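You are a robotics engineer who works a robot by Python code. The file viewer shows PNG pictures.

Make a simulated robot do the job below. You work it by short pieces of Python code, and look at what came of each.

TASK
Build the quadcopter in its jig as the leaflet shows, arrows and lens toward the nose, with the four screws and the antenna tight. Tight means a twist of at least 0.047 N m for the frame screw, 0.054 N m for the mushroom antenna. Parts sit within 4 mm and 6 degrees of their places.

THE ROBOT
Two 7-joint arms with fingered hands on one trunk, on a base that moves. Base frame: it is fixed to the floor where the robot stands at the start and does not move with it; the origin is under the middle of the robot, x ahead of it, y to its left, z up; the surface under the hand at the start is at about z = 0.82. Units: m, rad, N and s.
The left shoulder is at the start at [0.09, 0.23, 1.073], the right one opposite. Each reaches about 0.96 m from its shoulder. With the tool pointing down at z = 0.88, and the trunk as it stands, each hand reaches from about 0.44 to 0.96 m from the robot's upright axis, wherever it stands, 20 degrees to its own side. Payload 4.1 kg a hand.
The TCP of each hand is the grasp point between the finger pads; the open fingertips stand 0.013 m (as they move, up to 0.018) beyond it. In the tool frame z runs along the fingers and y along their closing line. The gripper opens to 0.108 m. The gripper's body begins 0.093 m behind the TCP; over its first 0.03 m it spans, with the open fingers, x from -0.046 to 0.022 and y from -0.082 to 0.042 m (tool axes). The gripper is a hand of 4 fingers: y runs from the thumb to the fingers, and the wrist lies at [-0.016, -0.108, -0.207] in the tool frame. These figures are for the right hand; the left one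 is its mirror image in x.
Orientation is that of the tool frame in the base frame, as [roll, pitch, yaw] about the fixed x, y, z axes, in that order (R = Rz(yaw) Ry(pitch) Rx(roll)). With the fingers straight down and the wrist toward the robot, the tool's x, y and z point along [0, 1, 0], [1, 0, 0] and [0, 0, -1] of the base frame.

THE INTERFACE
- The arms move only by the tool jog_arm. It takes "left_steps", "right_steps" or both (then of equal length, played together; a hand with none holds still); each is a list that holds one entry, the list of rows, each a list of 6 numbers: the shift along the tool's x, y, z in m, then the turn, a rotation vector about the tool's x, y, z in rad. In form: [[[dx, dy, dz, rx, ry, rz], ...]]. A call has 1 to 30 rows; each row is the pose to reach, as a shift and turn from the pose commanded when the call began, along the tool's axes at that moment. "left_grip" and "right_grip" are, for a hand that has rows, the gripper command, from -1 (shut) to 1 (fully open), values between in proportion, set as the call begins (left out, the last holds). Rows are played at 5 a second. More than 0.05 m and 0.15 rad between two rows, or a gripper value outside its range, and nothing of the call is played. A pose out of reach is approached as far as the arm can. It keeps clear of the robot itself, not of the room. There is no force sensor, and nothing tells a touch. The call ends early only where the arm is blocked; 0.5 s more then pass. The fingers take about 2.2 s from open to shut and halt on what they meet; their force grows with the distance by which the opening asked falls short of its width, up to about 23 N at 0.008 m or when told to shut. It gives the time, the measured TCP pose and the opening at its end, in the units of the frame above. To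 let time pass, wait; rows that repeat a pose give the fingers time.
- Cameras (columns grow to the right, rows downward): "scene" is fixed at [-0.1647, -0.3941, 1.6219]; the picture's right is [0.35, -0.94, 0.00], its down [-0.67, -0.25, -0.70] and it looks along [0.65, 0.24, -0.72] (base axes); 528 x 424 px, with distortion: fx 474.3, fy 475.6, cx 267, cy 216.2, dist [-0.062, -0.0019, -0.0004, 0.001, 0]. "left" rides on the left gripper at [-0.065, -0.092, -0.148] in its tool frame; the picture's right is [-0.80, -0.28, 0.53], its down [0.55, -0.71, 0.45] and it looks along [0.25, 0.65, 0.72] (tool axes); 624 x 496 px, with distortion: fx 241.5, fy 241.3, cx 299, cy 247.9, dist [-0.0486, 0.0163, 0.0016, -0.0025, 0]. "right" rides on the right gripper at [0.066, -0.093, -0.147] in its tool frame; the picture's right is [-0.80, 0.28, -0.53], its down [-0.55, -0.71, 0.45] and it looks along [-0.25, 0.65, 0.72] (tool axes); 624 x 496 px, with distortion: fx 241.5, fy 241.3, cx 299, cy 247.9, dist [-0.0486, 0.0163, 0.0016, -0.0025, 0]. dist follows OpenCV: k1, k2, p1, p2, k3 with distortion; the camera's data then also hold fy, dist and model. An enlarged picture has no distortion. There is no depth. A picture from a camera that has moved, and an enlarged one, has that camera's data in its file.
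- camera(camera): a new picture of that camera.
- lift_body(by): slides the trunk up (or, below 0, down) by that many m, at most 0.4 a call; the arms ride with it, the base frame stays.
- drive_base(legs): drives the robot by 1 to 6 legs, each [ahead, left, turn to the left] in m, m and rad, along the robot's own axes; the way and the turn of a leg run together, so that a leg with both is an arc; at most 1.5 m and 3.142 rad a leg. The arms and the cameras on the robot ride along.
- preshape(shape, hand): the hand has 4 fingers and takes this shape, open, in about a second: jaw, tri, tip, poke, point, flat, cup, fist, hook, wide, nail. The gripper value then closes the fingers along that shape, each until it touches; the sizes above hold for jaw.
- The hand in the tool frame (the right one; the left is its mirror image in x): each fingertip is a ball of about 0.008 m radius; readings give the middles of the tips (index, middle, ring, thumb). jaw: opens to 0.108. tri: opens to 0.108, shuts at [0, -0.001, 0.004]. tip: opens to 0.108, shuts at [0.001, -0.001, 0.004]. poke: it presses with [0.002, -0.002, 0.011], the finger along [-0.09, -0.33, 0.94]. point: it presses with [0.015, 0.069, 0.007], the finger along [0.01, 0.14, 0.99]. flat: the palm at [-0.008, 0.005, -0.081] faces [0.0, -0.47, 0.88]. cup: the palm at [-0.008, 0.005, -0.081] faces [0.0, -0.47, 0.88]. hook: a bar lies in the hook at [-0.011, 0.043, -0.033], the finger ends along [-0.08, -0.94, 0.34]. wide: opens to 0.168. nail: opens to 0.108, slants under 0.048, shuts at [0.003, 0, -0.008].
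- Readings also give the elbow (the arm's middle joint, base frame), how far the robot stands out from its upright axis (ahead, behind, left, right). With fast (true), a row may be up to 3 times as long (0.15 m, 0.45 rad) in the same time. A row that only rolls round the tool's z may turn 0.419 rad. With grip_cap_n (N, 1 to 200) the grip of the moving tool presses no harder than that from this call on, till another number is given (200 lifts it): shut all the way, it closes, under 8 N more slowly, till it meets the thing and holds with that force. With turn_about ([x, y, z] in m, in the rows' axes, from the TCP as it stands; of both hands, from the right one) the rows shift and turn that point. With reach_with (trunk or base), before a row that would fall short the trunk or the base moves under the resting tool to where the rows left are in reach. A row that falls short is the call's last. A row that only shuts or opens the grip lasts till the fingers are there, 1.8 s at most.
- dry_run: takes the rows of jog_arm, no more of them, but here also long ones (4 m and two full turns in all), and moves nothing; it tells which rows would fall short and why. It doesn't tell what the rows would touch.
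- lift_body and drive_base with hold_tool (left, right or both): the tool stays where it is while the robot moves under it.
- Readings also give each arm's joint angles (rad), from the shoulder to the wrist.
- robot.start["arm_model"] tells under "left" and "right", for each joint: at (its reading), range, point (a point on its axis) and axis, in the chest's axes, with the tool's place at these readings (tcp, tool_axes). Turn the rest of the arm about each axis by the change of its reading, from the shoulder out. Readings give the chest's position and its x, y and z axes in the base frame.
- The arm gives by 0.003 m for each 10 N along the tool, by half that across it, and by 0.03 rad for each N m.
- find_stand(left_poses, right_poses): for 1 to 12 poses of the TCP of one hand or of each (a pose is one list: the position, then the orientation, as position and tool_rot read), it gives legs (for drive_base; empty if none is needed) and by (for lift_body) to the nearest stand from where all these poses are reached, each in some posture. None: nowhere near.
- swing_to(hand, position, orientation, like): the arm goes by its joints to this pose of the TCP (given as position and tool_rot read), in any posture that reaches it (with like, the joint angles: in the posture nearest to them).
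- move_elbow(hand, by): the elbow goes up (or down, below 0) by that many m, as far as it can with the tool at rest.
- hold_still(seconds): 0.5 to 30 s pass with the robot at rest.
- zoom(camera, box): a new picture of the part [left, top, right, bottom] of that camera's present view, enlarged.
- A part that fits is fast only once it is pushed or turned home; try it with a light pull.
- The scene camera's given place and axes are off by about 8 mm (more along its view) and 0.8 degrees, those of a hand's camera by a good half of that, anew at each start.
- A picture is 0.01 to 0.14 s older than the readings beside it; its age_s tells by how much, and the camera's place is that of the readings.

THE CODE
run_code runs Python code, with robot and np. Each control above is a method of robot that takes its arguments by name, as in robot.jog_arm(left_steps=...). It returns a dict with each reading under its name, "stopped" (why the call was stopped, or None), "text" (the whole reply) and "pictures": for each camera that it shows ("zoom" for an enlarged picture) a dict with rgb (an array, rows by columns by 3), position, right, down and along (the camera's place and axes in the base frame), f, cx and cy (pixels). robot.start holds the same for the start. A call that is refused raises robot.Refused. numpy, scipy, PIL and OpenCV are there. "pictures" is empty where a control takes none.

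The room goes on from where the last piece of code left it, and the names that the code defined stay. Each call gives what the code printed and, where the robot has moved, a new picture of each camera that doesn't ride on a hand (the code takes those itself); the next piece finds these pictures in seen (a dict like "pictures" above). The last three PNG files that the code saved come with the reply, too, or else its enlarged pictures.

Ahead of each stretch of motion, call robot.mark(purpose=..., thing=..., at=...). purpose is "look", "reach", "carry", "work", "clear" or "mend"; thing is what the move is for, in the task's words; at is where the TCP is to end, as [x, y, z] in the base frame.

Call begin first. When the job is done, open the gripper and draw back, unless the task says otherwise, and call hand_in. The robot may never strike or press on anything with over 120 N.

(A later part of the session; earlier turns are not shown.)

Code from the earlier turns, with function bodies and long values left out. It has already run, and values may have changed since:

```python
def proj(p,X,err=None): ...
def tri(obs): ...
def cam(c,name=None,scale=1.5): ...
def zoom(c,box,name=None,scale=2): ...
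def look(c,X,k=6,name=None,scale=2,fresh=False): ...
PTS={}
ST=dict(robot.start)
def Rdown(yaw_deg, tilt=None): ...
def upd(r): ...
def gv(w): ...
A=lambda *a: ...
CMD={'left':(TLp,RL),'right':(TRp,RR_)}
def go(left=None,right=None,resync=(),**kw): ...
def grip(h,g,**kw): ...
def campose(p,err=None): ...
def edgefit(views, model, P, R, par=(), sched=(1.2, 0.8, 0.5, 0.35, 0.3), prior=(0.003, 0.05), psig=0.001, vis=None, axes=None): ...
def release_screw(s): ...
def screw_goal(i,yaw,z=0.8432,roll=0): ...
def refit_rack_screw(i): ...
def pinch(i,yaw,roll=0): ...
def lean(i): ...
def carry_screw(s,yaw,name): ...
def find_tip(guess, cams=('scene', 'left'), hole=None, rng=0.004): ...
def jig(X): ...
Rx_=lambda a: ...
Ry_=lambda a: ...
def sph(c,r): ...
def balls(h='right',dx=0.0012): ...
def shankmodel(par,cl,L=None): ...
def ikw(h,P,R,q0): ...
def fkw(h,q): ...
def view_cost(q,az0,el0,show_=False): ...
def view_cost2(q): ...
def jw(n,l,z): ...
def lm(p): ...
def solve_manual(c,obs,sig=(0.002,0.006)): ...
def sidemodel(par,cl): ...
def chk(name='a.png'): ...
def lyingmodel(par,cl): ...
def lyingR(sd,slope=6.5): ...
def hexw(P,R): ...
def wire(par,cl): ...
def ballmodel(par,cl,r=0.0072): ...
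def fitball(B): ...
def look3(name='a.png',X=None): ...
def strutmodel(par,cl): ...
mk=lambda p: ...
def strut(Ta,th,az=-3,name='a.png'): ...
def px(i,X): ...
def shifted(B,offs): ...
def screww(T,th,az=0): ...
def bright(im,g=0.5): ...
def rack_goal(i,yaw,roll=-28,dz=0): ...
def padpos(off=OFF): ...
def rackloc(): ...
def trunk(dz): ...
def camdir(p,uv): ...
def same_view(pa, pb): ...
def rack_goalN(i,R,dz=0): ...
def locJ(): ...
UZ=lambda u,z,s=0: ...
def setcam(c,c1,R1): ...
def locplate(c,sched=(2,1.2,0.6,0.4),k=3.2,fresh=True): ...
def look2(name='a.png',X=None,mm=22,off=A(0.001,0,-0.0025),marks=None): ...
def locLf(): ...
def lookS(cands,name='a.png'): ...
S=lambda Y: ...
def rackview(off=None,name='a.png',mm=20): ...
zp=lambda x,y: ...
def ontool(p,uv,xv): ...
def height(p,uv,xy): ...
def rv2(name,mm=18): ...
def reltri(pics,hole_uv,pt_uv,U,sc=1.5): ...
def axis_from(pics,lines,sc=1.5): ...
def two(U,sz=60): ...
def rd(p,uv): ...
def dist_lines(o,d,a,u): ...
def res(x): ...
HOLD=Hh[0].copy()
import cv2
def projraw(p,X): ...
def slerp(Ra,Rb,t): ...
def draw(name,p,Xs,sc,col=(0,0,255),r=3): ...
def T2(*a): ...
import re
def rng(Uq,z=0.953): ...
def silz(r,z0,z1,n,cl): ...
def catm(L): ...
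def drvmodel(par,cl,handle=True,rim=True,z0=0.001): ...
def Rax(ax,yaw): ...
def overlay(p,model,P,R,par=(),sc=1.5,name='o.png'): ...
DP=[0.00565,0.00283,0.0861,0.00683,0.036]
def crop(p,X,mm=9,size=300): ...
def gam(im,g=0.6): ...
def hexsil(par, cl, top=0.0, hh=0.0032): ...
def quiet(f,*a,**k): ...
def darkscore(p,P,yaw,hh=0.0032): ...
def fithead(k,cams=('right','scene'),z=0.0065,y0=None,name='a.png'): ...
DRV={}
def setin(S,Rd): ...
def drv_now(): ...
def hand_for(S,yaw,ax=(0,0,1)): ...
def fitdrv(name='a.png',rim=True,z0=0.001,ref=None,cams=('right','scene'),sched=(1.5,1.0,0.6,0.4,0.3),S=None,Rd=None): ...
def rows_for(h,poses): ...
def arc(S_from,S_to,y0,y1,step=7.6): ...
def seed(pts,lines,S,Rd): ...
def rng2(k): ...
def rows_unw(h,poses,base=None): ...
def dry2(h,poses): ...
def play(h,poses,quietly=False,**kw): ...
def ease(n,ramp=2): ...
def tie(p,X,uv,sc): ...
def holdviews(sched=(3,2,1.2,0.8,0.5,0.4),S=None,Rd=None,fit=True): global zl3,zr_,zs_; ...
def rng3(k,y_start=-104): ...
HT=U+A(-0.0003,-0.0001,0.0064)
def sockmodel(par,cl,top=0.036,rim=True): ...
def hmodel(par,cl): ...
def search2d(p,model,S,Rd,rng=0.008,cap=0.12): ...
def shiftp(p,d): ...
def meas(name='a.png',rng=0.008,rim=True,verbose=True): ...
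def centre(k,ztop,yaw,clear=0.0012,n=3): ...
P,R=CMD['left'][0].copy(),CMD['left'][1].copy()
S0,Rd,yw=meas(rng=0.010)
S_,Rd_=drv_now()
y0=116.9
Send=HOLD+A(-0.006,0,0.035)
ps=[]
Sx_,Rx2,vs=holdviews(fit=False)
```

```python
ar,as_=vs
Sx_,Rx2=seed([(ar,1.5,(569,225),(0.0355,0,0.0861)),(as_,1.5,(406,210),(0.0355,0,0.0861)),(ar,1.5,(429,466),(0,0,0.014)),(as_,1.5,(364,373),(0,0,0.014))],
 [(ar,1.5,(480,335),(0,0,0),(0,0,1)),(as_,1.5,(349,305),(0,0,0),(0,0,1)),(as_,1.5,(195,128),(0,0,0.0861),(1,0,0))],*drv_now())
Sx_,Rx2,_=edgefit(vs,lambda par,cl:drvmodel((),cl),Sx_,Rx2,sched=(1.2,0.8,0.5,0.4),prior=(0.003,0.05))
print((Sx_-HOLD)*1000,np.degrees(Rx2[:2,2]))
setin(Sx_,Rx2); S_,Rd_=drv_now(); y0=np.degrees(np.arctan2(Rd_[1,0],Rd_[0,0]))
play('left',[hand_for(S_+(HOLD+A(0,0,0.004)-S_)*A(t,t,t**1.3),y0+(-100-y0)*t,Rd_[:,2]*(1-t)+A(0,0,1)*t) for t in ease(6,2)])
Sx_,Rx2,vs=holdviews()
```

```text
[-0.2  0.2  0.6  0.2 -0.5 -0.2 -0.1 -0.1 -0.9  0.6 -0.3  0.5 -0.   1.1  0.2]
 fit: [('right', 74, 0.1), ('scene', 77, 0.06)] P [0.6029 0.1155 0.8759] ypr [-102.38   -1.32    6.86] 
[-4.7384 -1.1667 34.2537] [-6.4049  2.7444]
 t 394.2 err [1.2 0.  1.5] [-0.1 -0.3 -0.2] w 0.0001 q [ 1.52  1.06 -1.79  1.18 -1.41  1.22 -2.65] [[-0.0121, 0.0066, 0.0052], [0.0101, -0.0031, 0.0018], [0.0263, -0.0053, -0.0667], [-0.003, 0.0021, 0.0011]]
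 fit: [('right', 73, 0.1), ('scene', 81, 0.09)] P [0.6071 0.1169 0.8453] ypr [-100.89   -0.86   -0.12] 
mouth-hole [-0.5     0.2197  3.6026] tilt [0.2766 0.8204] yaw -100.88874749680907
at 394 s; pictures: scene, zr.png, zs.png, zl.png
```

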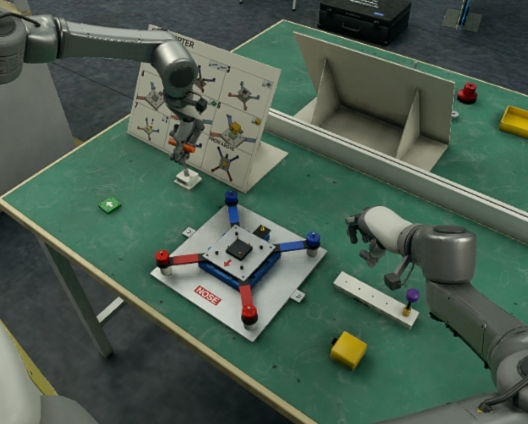

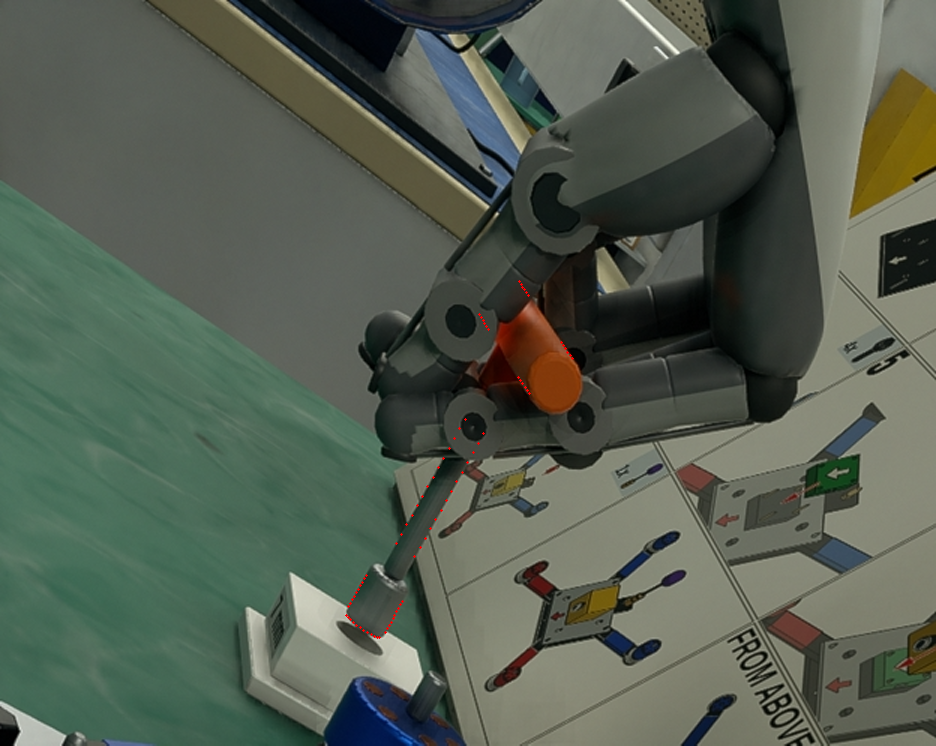

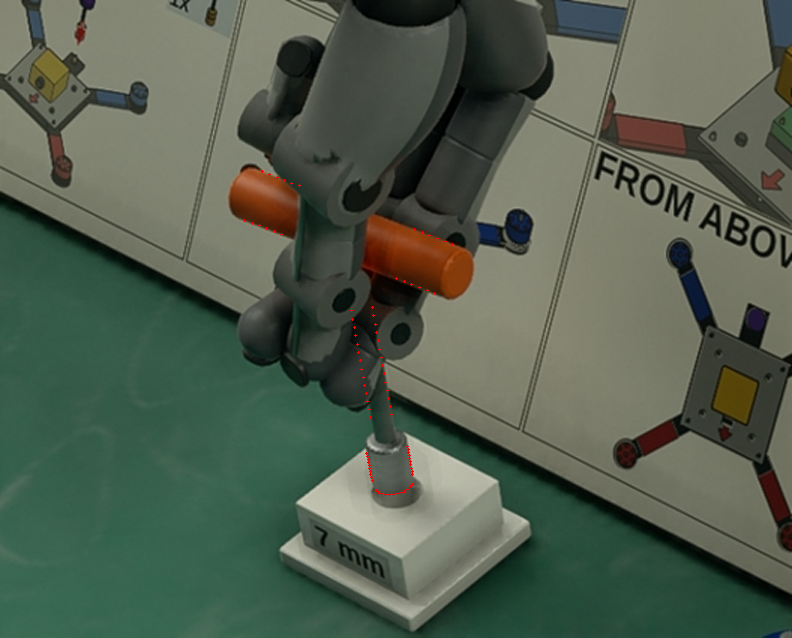

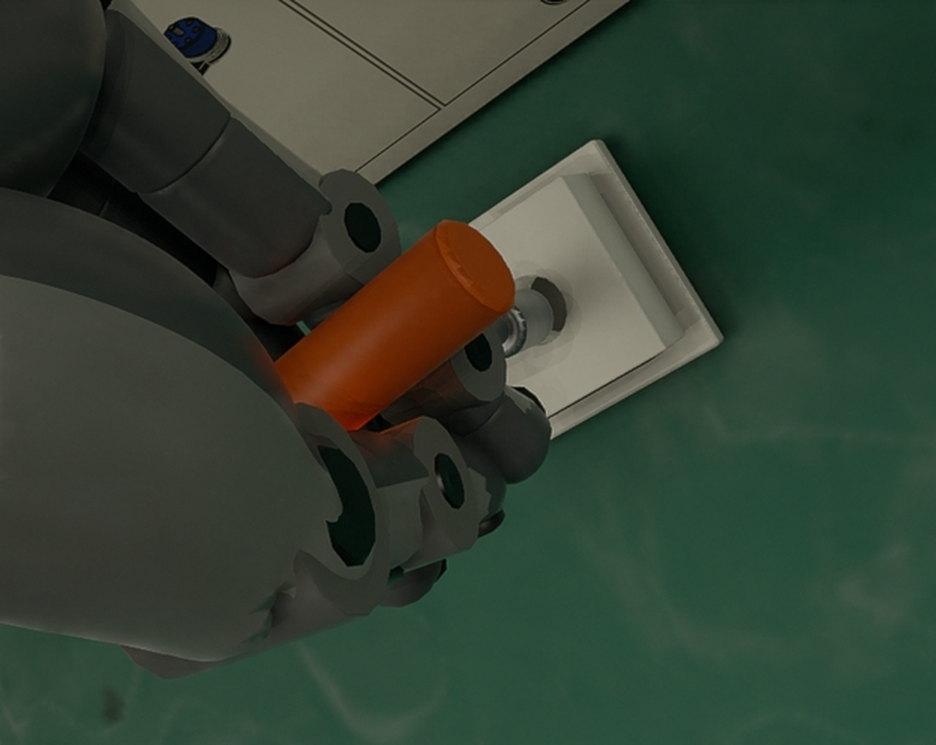

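```python
setin(Sx_,Rx2); S_,Rd_=drv_now()
Tg=A(HOLD[0],HOLD[1],0.8272)
play('left',[hand_for(S_+(Tg-S_)*A(min(1,3*t),min(1,3*t),t),-100.5) for t in ease(6,1)])
Sx_,Rx2,vs=holdviews(fit=False)
```

```text
t 396.1 err [2.4 1.3 1.7] [-0.2 -0.  -0.3] w 0.0001 q [ 1.5   1.03 -1.8   1.17 -1.43  1.2  -2.62] [[-0.0121, 0.0066, 0.0052], [0.0101, -0.0031, 0.0018], [0.0263, -0.0053, -0.0667], [-0.003, 0.0021, 0.0011]]
mouth-hole [  0.       0.     -14.4636] tilt [-0.  0.] yaw -100.49999999989541
at 396 s; pictures: scene, zr.png, zs.png, zl.png
```

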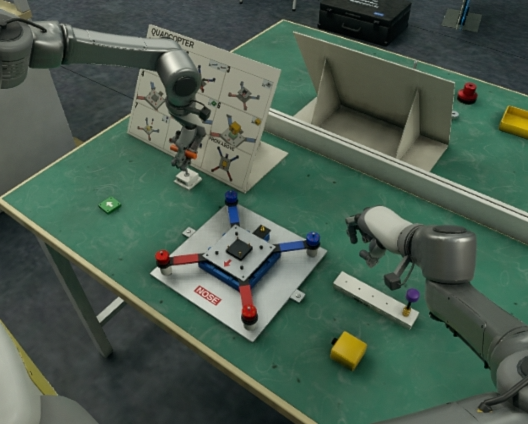

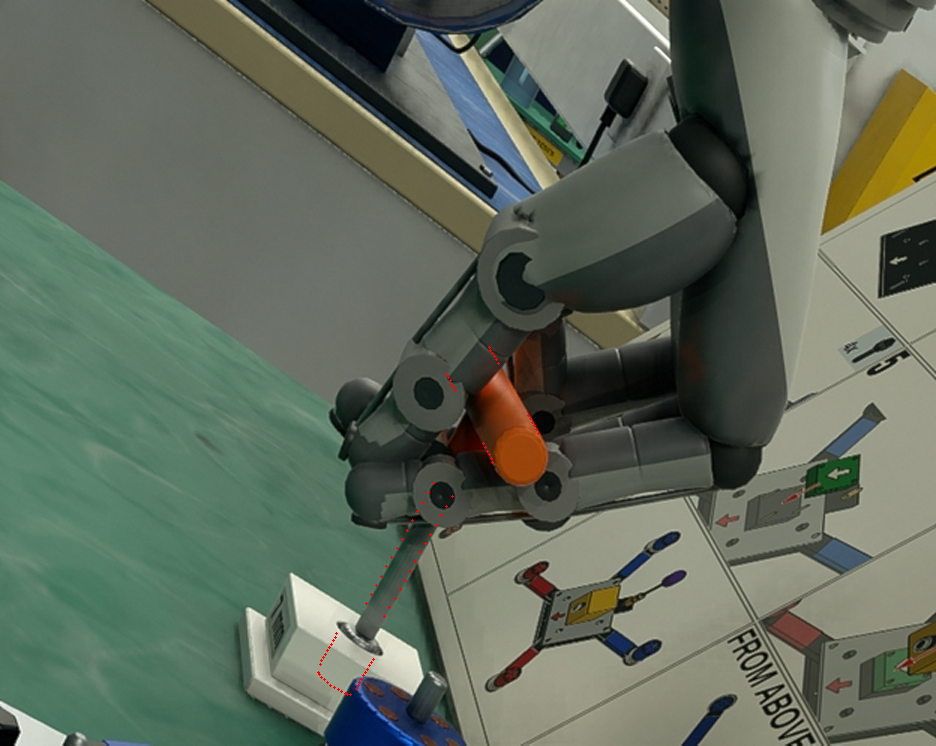

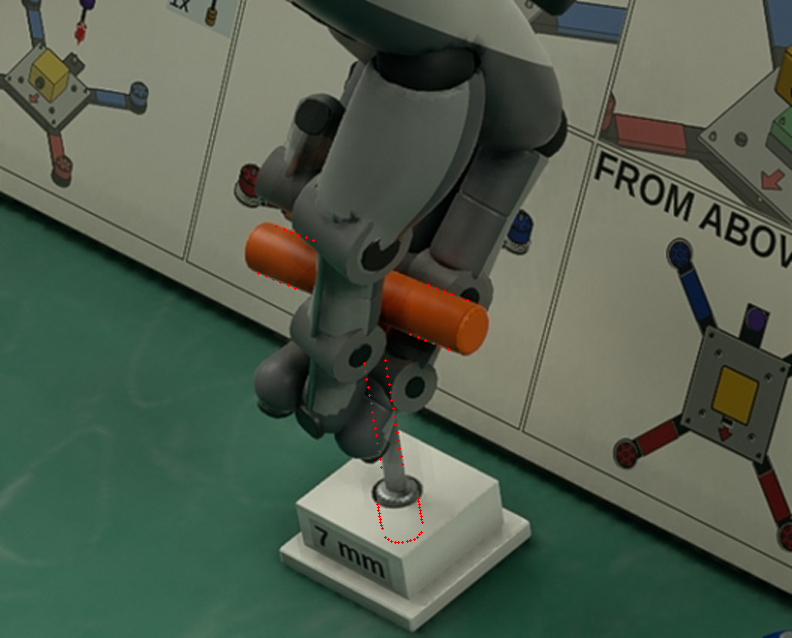

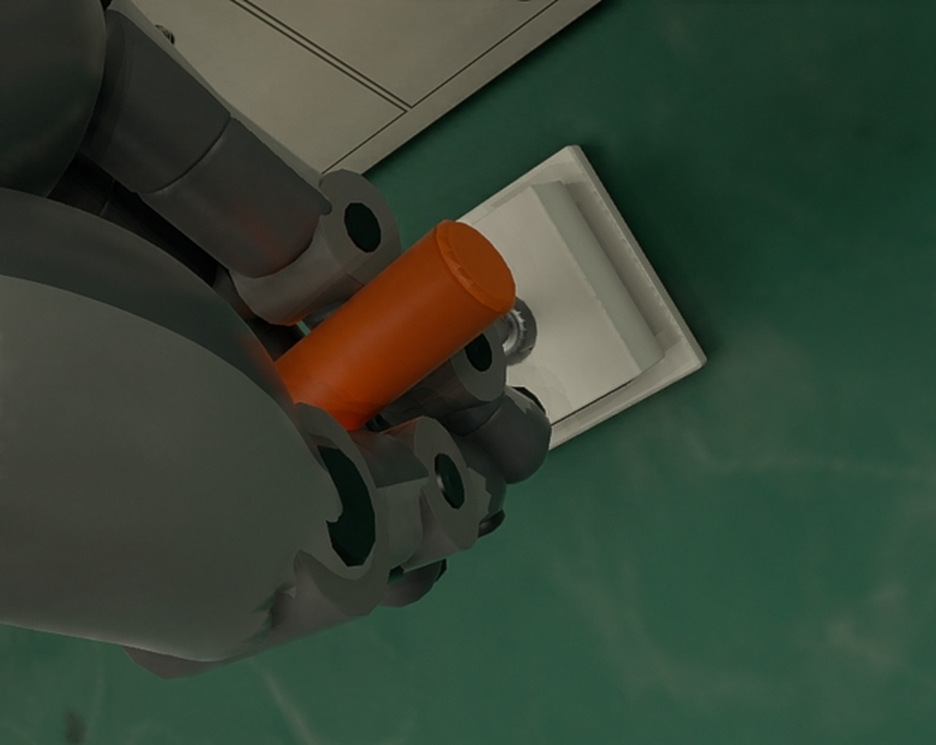

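```python
P,R=CMD['left'][0].copy(),CMD['left'][1].copy()
robot.mark(purpose='clear',thing='7 mm nut driver',at=[float(P[0]),float(P[1]),0.96])
grip('left',gv(0.062),grip_cap_n=200)
Sx_,Rx2,vs=holdviews(fit=False)
```

```text
left t 397.4 [0.5869 0.1229 0.8892] yaw -6.86 z [-0.4886  0.275  -0.8281] w 0.0628 q [ 1.51  1.03 -1.82  1.17 -1.42  1.19 -2.62] el [0.381, 0.3113, 1.2532]
[[-0.0094, 0.0388, 0.0043], [0.0105, 0.0383, 0.0036], [0.027, -0.0074, -0.0589], [0.0036, -0.039, 0.0024]]
mouth-hole [  0.       0.     -14.4636] tilt [-0.  0.] yaw -100.49999999989541
at 397 s; pictures: scene, zr.png, zs.png, zl.png
```

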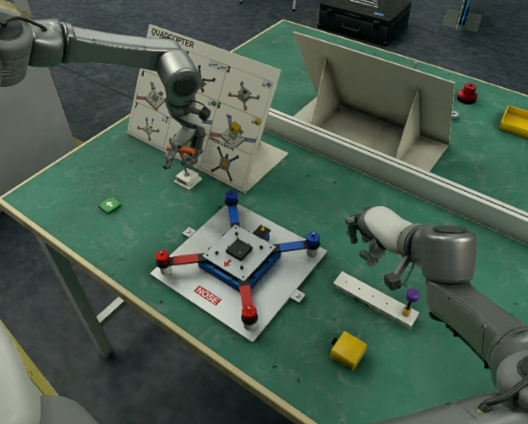

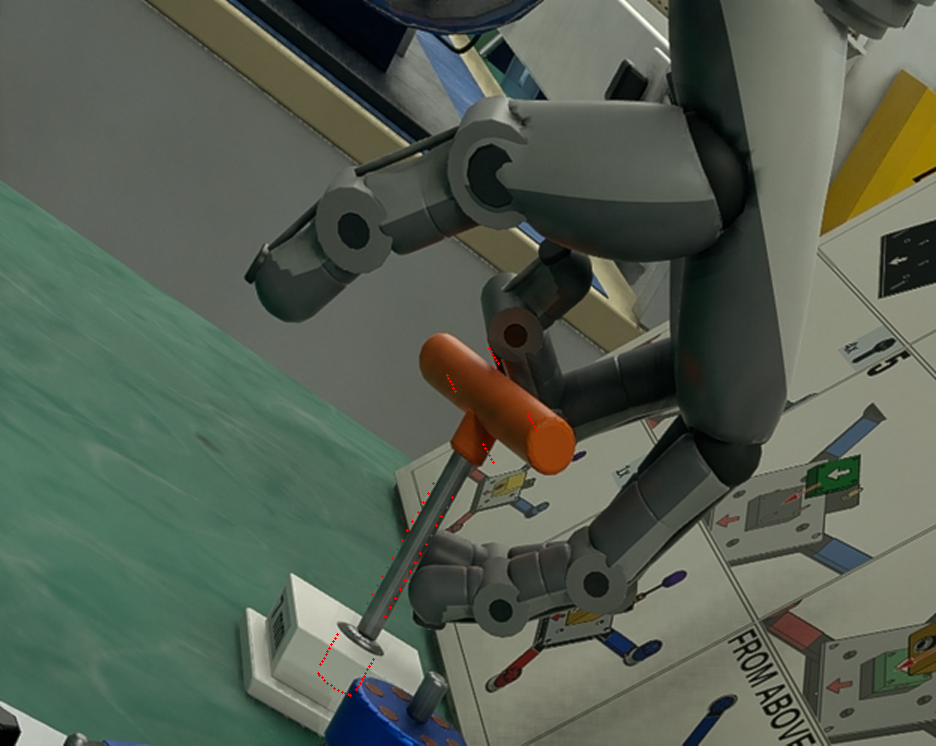

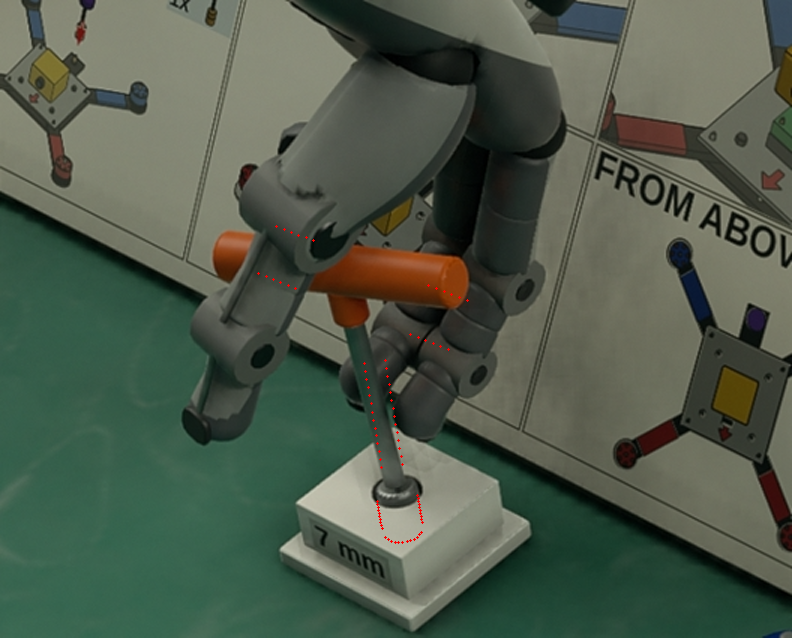

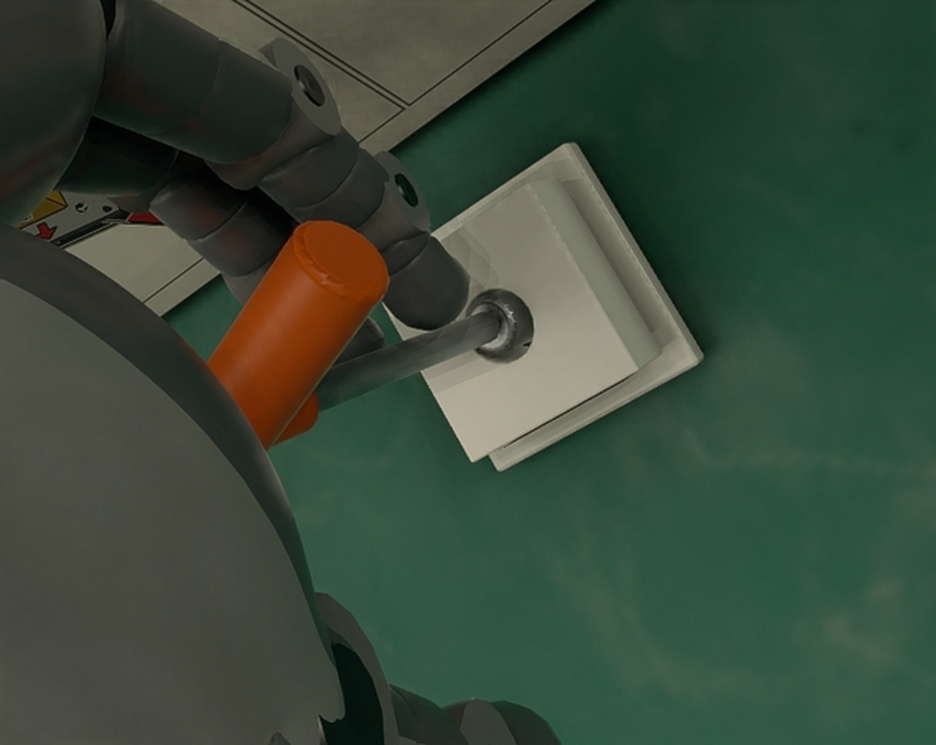

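```python
P,R=CMD['left'][0].copy(),CMD['left'][1].copy()
zt=R[:,2]
Rs=Rdown(-15)@Rx_(-25)
U=PTS['uTL'].copy()
P1=P-zt*0.05-R[:,1]*0.003
mid=A(0.575,0.075,0.985); Pe=A(0.455,-0.068,0.935)
robot.mark(purpose='reach',thing='tail-left screw',at=[float(U[0]),float(U[1]),0.88])
go(left=[(P1,R,0.02),(A(0.607,0.10,0.975),slerp(R,Rs,0.3),0.03),(mid,slerp(R,Rs,0.5),0.04),(A(0.50,-0.01,0.975),slerp(R,Rs,0.85),0.04),(Pe,Rs,0.035)])
r=robot.preshape(shape='poke',hand='left'); upd(r); print(r['left_fingertips'],r['left_width'])
cam('right'); quiet(locplate,'right'); zr_=zoom('right',[120,10,320,169],'zr.png',scale=1.5)
zl3=zoom('left',[180,170,440,377],'zl.png',scale=1.5)
zs_=zoom('scene',[180,160,290,248],'zs.png',scale=1.8)
```

```text
err mm [3.  0.4 0.1] mrad [ 1.6 -1.7  1. ] | left t 401.8 [ 0.458  -0.0676  0.9351] yaw -15.00 z [ 0.4099 -0.1075 -0.9058] w 0.0624 q [ 1.59  0.88 -1.72  2.23 -2.73  1.52 -1.13] el [0.3923, 0.248, 1.2672]
[[-0.0018, 0.007, 0.0054], [0.01, -0.0037, -0.0449], [0.0268, -0.0076, -0.0551], [-0.0069, -0.001, -0.0431]] 0.0001
at 403 s; pictures: scene, zr.png, zl.png, zs.png
```

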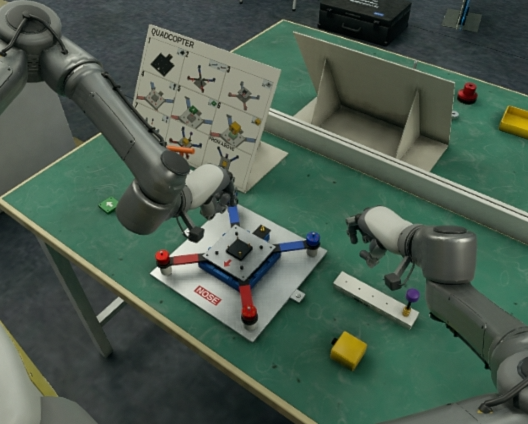

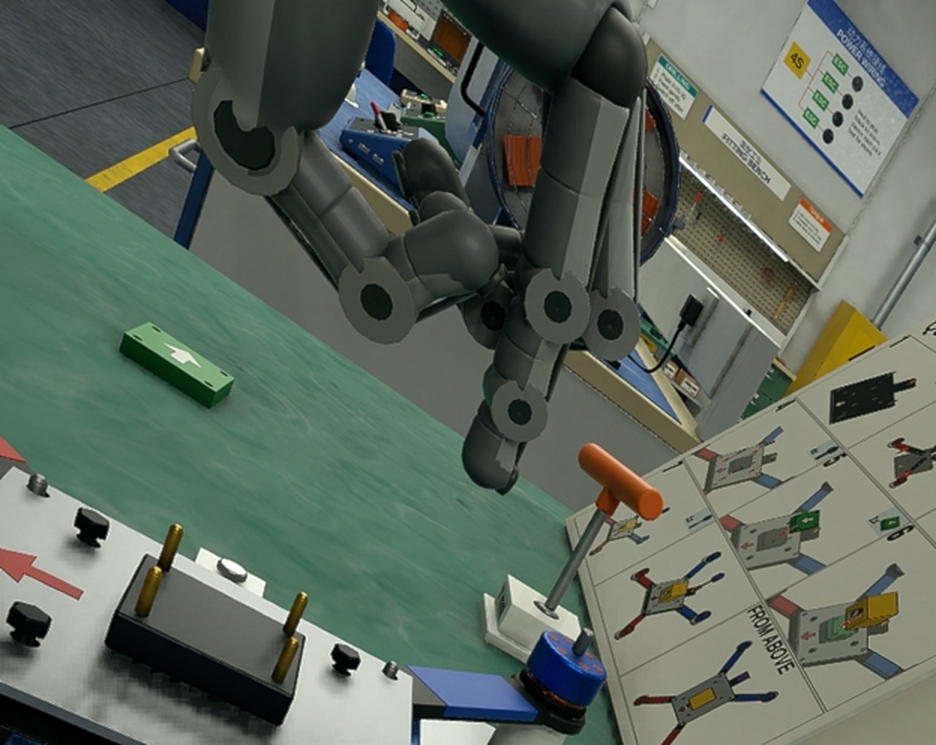

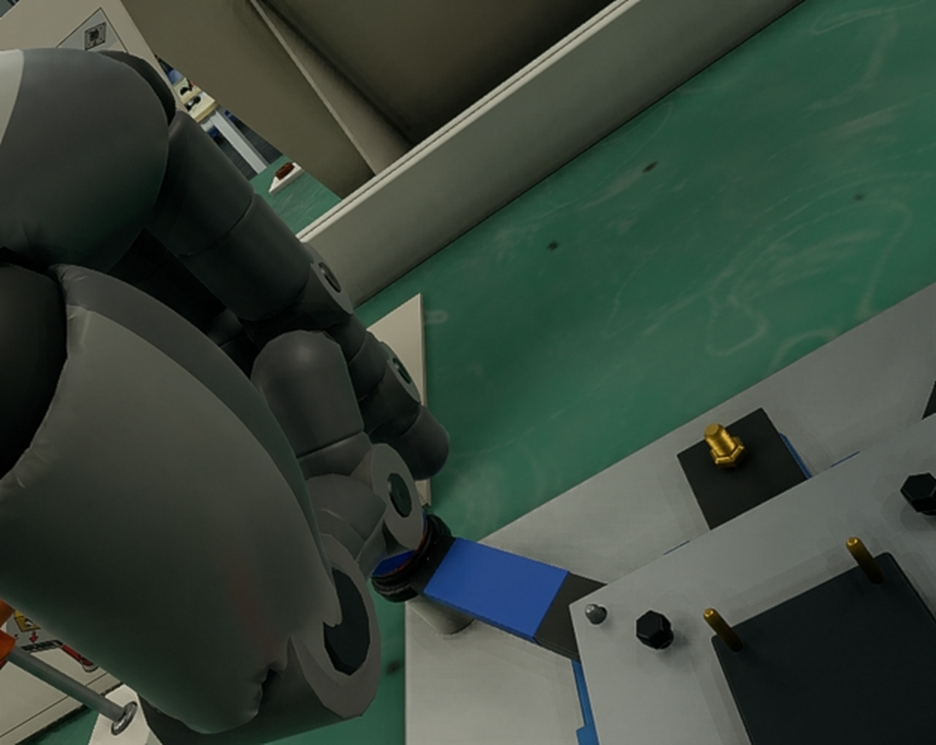

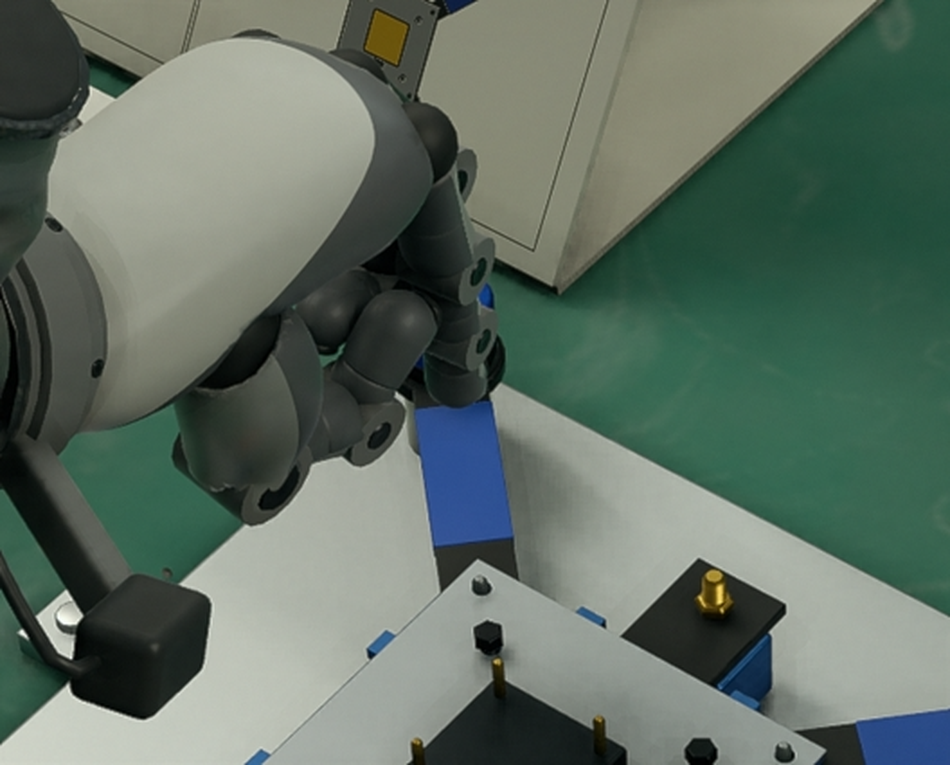

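```python
RB=0.0072
def ballmodel(par,cl,r=None,a0=-100,a1=100,n=22):
    r=RB if r is None else r
    v=-cl/np.linalg.norm(cl); e=np.cross(v,A(0,0,1)); e/=np.linalg.norm(e); u=np.cross(e,v)
    a=np.radians(np.linspace(a0,a1,n))
    return r*(np.sin(a)[:,None]*e-np.cos(a)[:,None]*u), np.cos(a)[:,None]*e+np.sin(a)[:,None]*u
BALL={}
def ball_now():
    P,R=CMD['left']; return P+R@BALL['p']
def measball(B=None,rng=0.004,name='a.png',cams=('right','scene')):
    if B is None: B=ball_now()
    cam('right'); quiet(locplate,'right'); vs=[look(c,B,6) for c in cams]
    ms={'right':lambda par,cl:ballmodel(par,cl,a0=-100,a1=10),'scene':lambda par,cl:ballmodel(par,cl,a0=-90,a1=70),'left':lambda par,cl:ballmodel(par,cl,a0=-70,a1=70)}
    ds=[search2d(p,ms[c],B,np.eye(3),rng) for p,c in zip(vs,cams)]
    Bn,e=tri([(p,proj(p,B)+d) for p,(d,_) in zip(vs,ds)])
    print('score',[round(float(d[1]),2) for d in ds],'gap %.2f'%(e[0]*1000),'ball-hole',np.round((Bn-U)*1000,2))
    cam('left'); al=vs+[look('left',Bn,6)]
    r=[]
    for p,c in zip(al,list(cams)+['left']):
        q=dict(p); q['rgb']=np.ascontiguousarray(overlay(p,ms[c],Bn,np.eye(3),sc=1,name=None)[:,:,::-1]); r.append(gam(crop(q,(Bn+U)/2+A(0,0,0.002) if np.linalg.norm(Bn-U)<0.03 else Bn,17,346),0.7))
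    cv2.imwrite(name,np.hstack(r))
    P,R=CMD['left']; BALL['p']=R.T@(Bn-P)
    return Bn
B0=T2((zr_,(489,464),1.5),(zs_,(455,376),1.8)); print(B0)
B=measball(B0[0],rng=0.002); print(BALL['p'])
```

```text
(array([ 0.465 , -0.0727,  0.9358]), array([1.17, 1.17]))
score [0.91, 0.92] gap 0.79 ball-hole [17.49 12.63 71.67]
[-0.0027  0.0096  0.0029]
at 403 s; pictures: a.png
```

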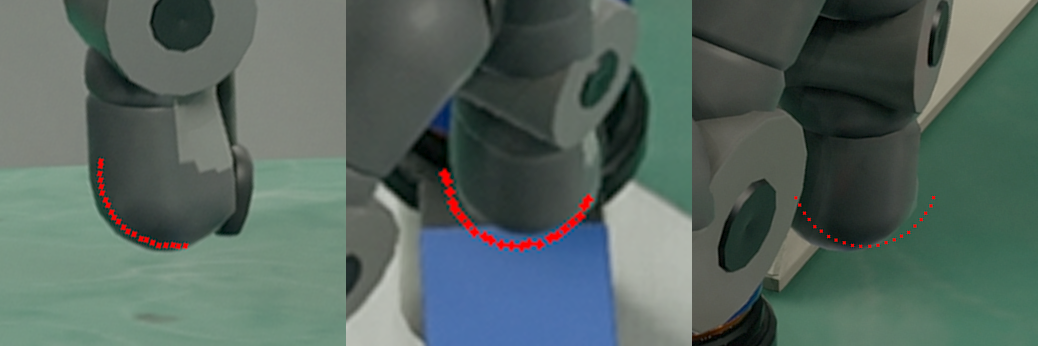

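```python
def dirv(a): return A(np.cos(np.radians(a)),np.sin(np.radians(a)),0)
def ball_pose(Bt,R=None):
    R=CMD['left'][1] if R is None else R
    return Bt-R@BALL['p'],R
Bs=U+dirv(-15)*0.0135+A(0,0,0.010)
B_=ball_now(); ps=[]
for t in ease(8,2):
    u=min(1,t/0.7); u=u*u*(3-2*u); Bp=B_+(Bs-B_)*u; Bp[2]=B_[2]+(Bs[2]-B_[2])*t; ps.append(ball_pose(Bp))
print(dry2('left',ps))
play('left',ps)
B=measball()
```

```text
every row is in reach
 t 405.5 err [ 1.8 -0.2  2. ] [-0.1  0.1 -0. ] w 0.0001 q [ 1.48  0.78 -1.76  2.15 -2.84  1.55 -1.08] [[-0.0034, 0.0011, 0.0041], [0.0096, -0.0041, -0.05], [0.0275, -0.008, -0.0594], [-0.0053, -0.0028, -0.045]]
score [0.76, 0.8] gap 0.61 ball-hole [ 9.05 -2.67  9.92]
at 405 s; pictures: scene, a.png
```

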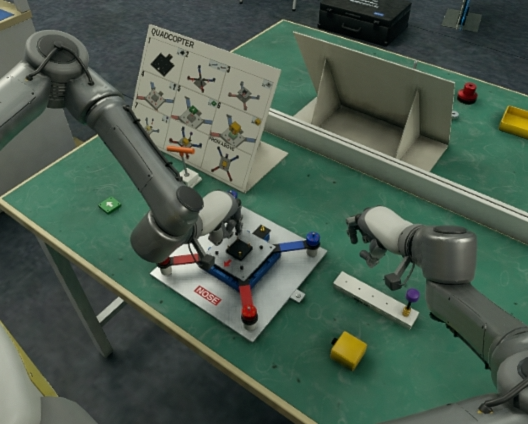

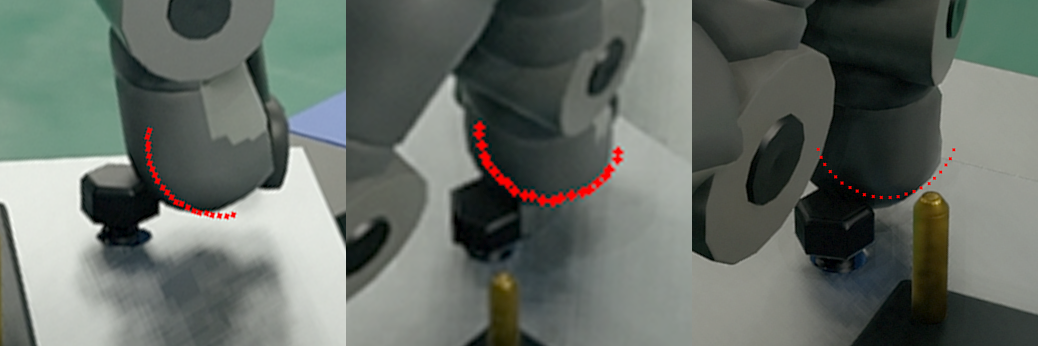

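```python
B=measball(B-A(0.001,0,0),rng=0.003); print(BALL['p'])
def orbit(U,a0,turns,ztop0,ztop1,zc=0.0086,inter=0.0009,step=24,front=-15,r0=None,z0=None,out=0.0035):
    n=int(round(turns*360/step)); ps=[]
    for i in range(1,n+1):
        a=a0-step*i; zt=ztop0+(ztop1-ztop0)*i/n; dz=zc-(zt-0.0003)
        rho=0.0037+np.sqrt(max(RB**2-dz**2,1e-6))-inter
        da=((a+180-front)+180)%360-180   # head lies toward the nail
        rho+=0.0016*np.exp(-(da/35.)**2/2)
        z=zc if (z0 is None or i>2) else z0+(zc-z0)*i/3
        ps.append(ball_pose(U+A(-0.0003,-0.0001,z)+dirv(a)*rho))
    return ps
d=B-U; a0=np.degrees(np.arctan2(d[1],d[0]))
ps=orbit(U,a0,1.0,0.0063,0.005,z0=d[2])
print(dry2('left',ps))
```

```text
score [0.92, 0.86] gap 0.38 ball-hole [ 6.95 -3.45 11.34]
[-0.0042  0.0049 -0.0008]
every row is in reach
at 405 s; pictures: scene, a.png
```

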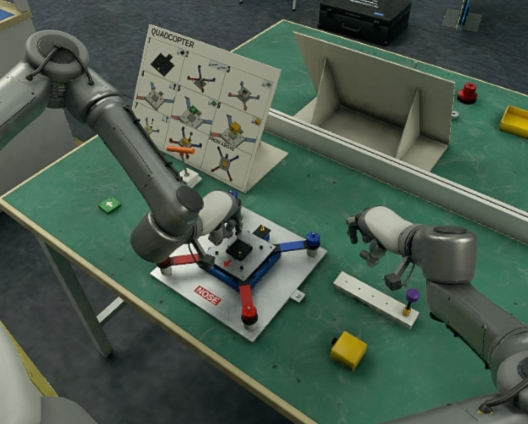

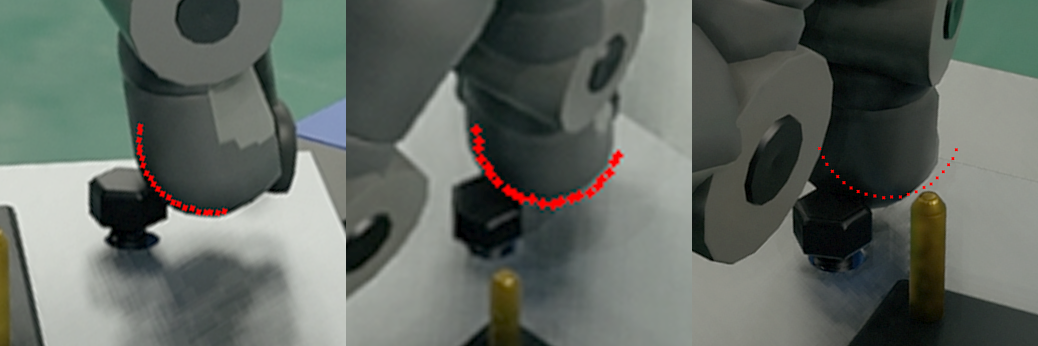

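```python
robot.mark(purpose='work',thing='tail-left screw',at=[float(v) for v in ps[-1][0]])
play('left',ps)
B=measball(rng=0.004)
```

```text
t 409.0 err [1.8 1.2 0. ] [-0.1  0.1 -0. ] w 0.0001 q [ 1.48  0.77 -1.76  2.14 -2.85  1.55 -1.08] [[-0.0016, 0.0002, 0.0029], [0.0096, -0.0041, -0.05], [0.0275, -0.008, -0.0594], [-0.0053, -0.0028, -0.045]]
score [0.94, 0.76] gap 1.59 ball-hole [ 5.61 -2.29  7.02]
at 409 s; pictures: scene, a.png
```

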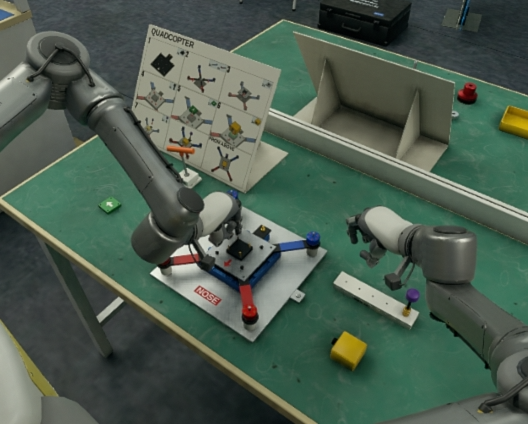

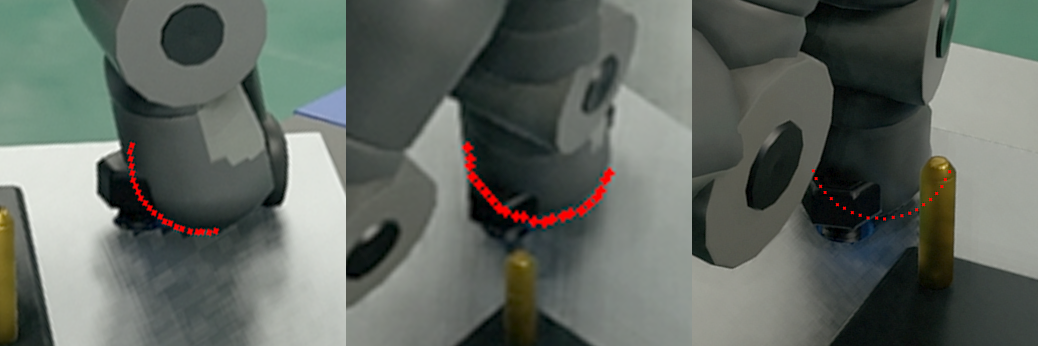

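```python
def headview(U,name='a.png',mm=9,cams=('right','scene','left'),size=346):
    r=[]
    for c in cams:
        X=U+A(0,0,0.004); p=look(c,X,6); im=gam(crop(p,X,mm,size),0.6).copy()
        cpos=campose(p)[0]; v=X-cpos; e=np.cross(v,A(0,0,1)); e/=np.linalg.norm(e); u=np.cross(e,v); u/=np.linalg.norm(u)
        for z in range(0,8):
            y=int(round(size/2-((z/1000-0.004)*u[2])/(mm/1000)*size/2)); cv2.line(im,(0,y),(25 if z%5==0 else 14,y),(0,0,255),1)
        r.append(im)
    cv2.imwrite(name,np.hstack(r))
headview(U)
```

```text
at 409 s; pictures: a.png
```

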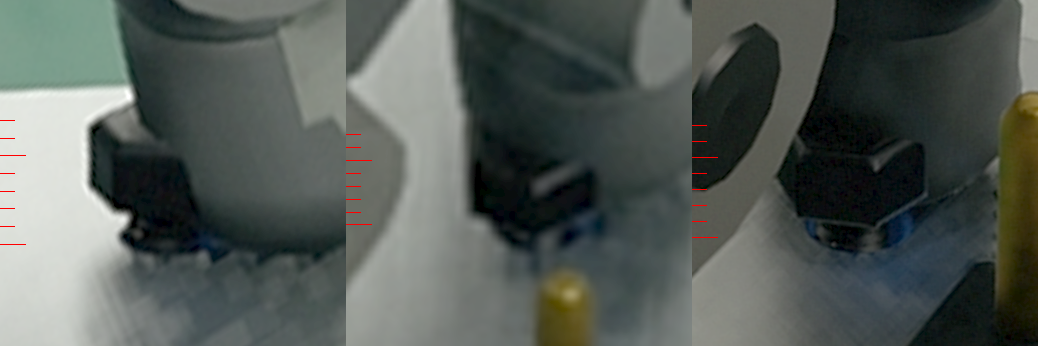

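```python
P,R=CMD['left'][0].copy(),CMD['left'][1].copy()
d=dirv(-22)*0.0075+A(0,0,0.0022)
robot.mark(purpose='look',thing='tail-left screw',at=[float(v) for v in P+d])
play('left',[(P+d*t,R) for t in (0.35,0.7,1)])
B=measball(rng=0.004,name='b.png'); print(BALL['p'])
r=fithead('uTL',z=0.006,cams=('right','left'))
headview(U)
```

```text
t 409.9 err [1.9 1.3 0.6] [ 0.   0.  -0.1] w 0.0001 q [ 1.48  0.78 -1.76  2.12 -2.84  1.52 -1.09] [[-0.0028, 0.0004, 0.0037], [0.0096, -0.0041, -0.05], [0.0275, -0.008, -0.0594], [-0.0053, -0.0028, -0.045]]
score [1.0, 0.91] gap 0.23 ball-hole [13.08 -4.81  9.32]
[-0.0027  0.0024 -0.0003]
uTL top [-0.88 -0.71  6.76] corner yaw 24.5 axis [-0.03  -0.138  0.99 ] e 0.19
at 410 s; pictures: scene, b.png, a.png
```

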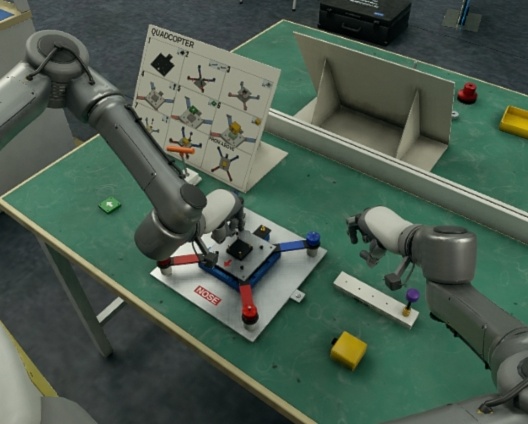

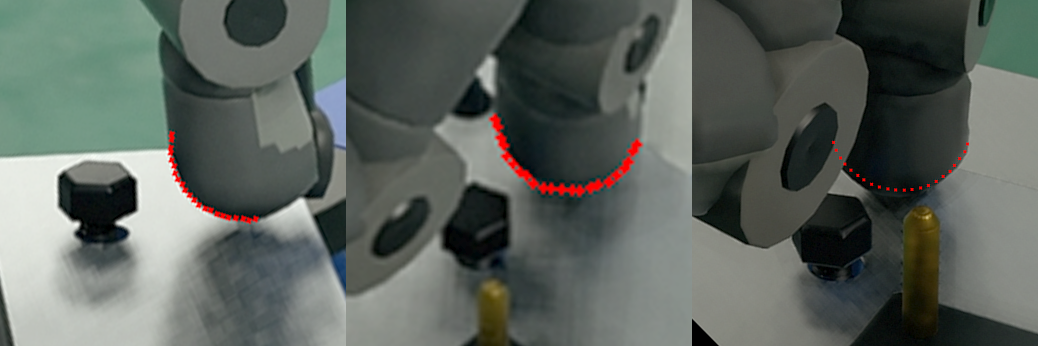

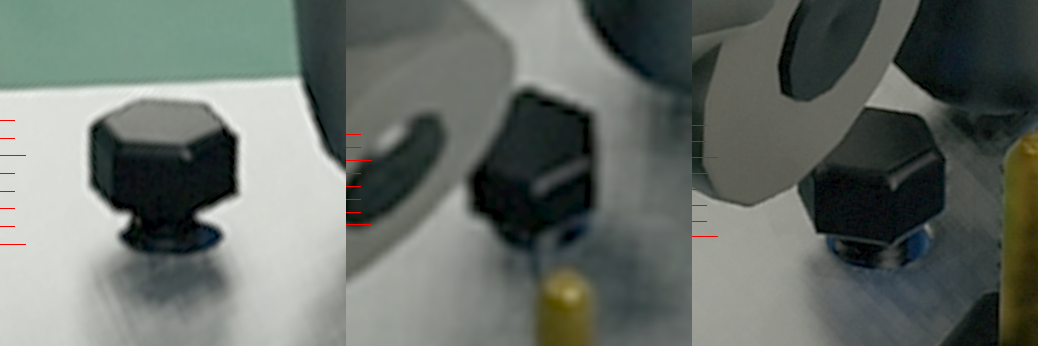

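```python
def endsmodel(par,cl):
    M,T=drvmodel((),cl,rim=False); keep=M[:,2]>0.02; o=[(M[keep],T[keep])]
    H,r=DP[2],DP[3]
    for s in (1,-1):
        a0=np.arctan2(cl[2]-H,cl[1]); vis=(cl[0]-s*0.0355)*s>0
        a=a0+(np.pi if vis else 0)+np.linspace(-1.1,1.1,9); rr=r-0.0003
        o.append((np.c_[np.full(9,s*par[0] if len(par) else s*0.0355),rr*np.cos(a),H+rr*np.sin(a)],np.c_[np.zeros(9),-np.sin(a),np.cos(a)]))
    return catm(o)
Sx_,Rx2,vs=holdviews(fit=False,S=A(HOLD[0],HOLD[1],0.826),Rd=Rax((0,0.1,1),-90))
DRV0=dict(DRV)
DRV['p']=A(0,0,0.0861+0.004); DRV['R']=np.array([[0,-1,0],[-1,0,0],[0,0,-1.]]).T
print(hand_for(A(0,0,0),-96)[1].round(2))
def rng4(k,y_start=-180):
    Uq=PTS[k]+A(0,0,0.004); res=[]
    for seq in (range(y_start,151,15),range(y_start,-361,-10)):
        seq=list(seq)
        t=dry2('left',[hand_for(Uq,y) for y in seq])
        m=re.search(r'row (\d+)',t)
        res.append((seq[int(m.group(1))-2]+180 if m else seq[-1]+180, re.sub(r'^[^(]*','',t)[:70] if m else 'all'))
    return res
for k in ('uTL','uTR','uNR','uNL'): print(k,rng4(k))
chest=np.array(ST['chest position'])
for seq in (range(0,241,30),range(0,-151,-30)):
    q=np.array([1.75,0.85,-1.9,1.9,-2.1,1.1,-1.3]); Uq=PTS['uTL']+A(0,0,0.004)
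    for y in seq:
        P,R=hand_for(Uq,y-180); r=ikw('left',P,R,q); q=np.array(r[0]); print(y,q.round(2),round(r[1],4))
```

```text
mouth-hole [  0.       0.     -15.6636] tilt [0.     5.7011] yaw -90.0
[[-0.99  0.1   0.  ]
 [ 0.1   0.99  0.  ]
 [ 0.    0.   -1.  ]]
uTL [(330, 'all'), (-150, '(row 17: joint 3, 5 at its end (1 is at the shoulder); short by 0.002 ')]
uTR [(330, 'all'), (-170, '(row 19: joint 3, 5 at its end (1 is at the shoulder); short by 0.002 ')]
uNR [(330, 'all'), (-180, 'all')]
uNL [(330, 'all'), (-160, '(row 18: joint 3, 5 at its end (1 is at the shoulder); short by 0.002 ')]
0 [ 1.83  0.82 -1.81  1.9  -1.99  1.25 -1.22] 0.0
30 [ 1.86  0.68 -1.85  1.73 -1.78  1.48 -0.86] 0.0
60 [ 1.86  0.58 -1.91  1.51 -1.5   1.61 -0.56] 0.0
90 [ 1.84  0.52 -1.97  1.3  -1.22  1.71 -0.27] 0.0
120 [ 1.78  0.52 -2.    1.14 -0.96  1.76  0.05] 0.0
150 [ 1.71  0.58 -1.97  1.08 -0.75  1.72  0.43] 0.0
180 [ 1.64  0.7  -1.9   1.15 -0.61  1.54  0.86] 0.0
210 [ 1.58  0.85 -1.82  1.32 -0.58  1.25  1.29] 0.0
240 [ 1.56  0.99 -1.8   1.53 -0.63  0.87  1.75] 0.0
0 [ 1.83  0.82 -1.81  1.9  -1.99  1.25 -1.22] 0.0
-30 [ 1.78  0.98 -1.79  1.95 -2.06  0.92 -1.73] 0.0
-60 [ 1.65  1.09 -1.73  1.85 -1.73  0.61 -2.6 ] 0.0001
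-90 [ 1.96  0.96 -2.23  1.9  -1.57  0.15 -2.96] 0.0697
-120 [ 2.14  0.61 -2.53  1.55 -2.75 -0.77 -1.92] 0.0001
-150 [ 2.09  0.49 -2.53  1.36 -2.82 -1.13 -2.23] 0.0195
at 410 s; pictures: scene, zr.png, zs.png, zl.png
```

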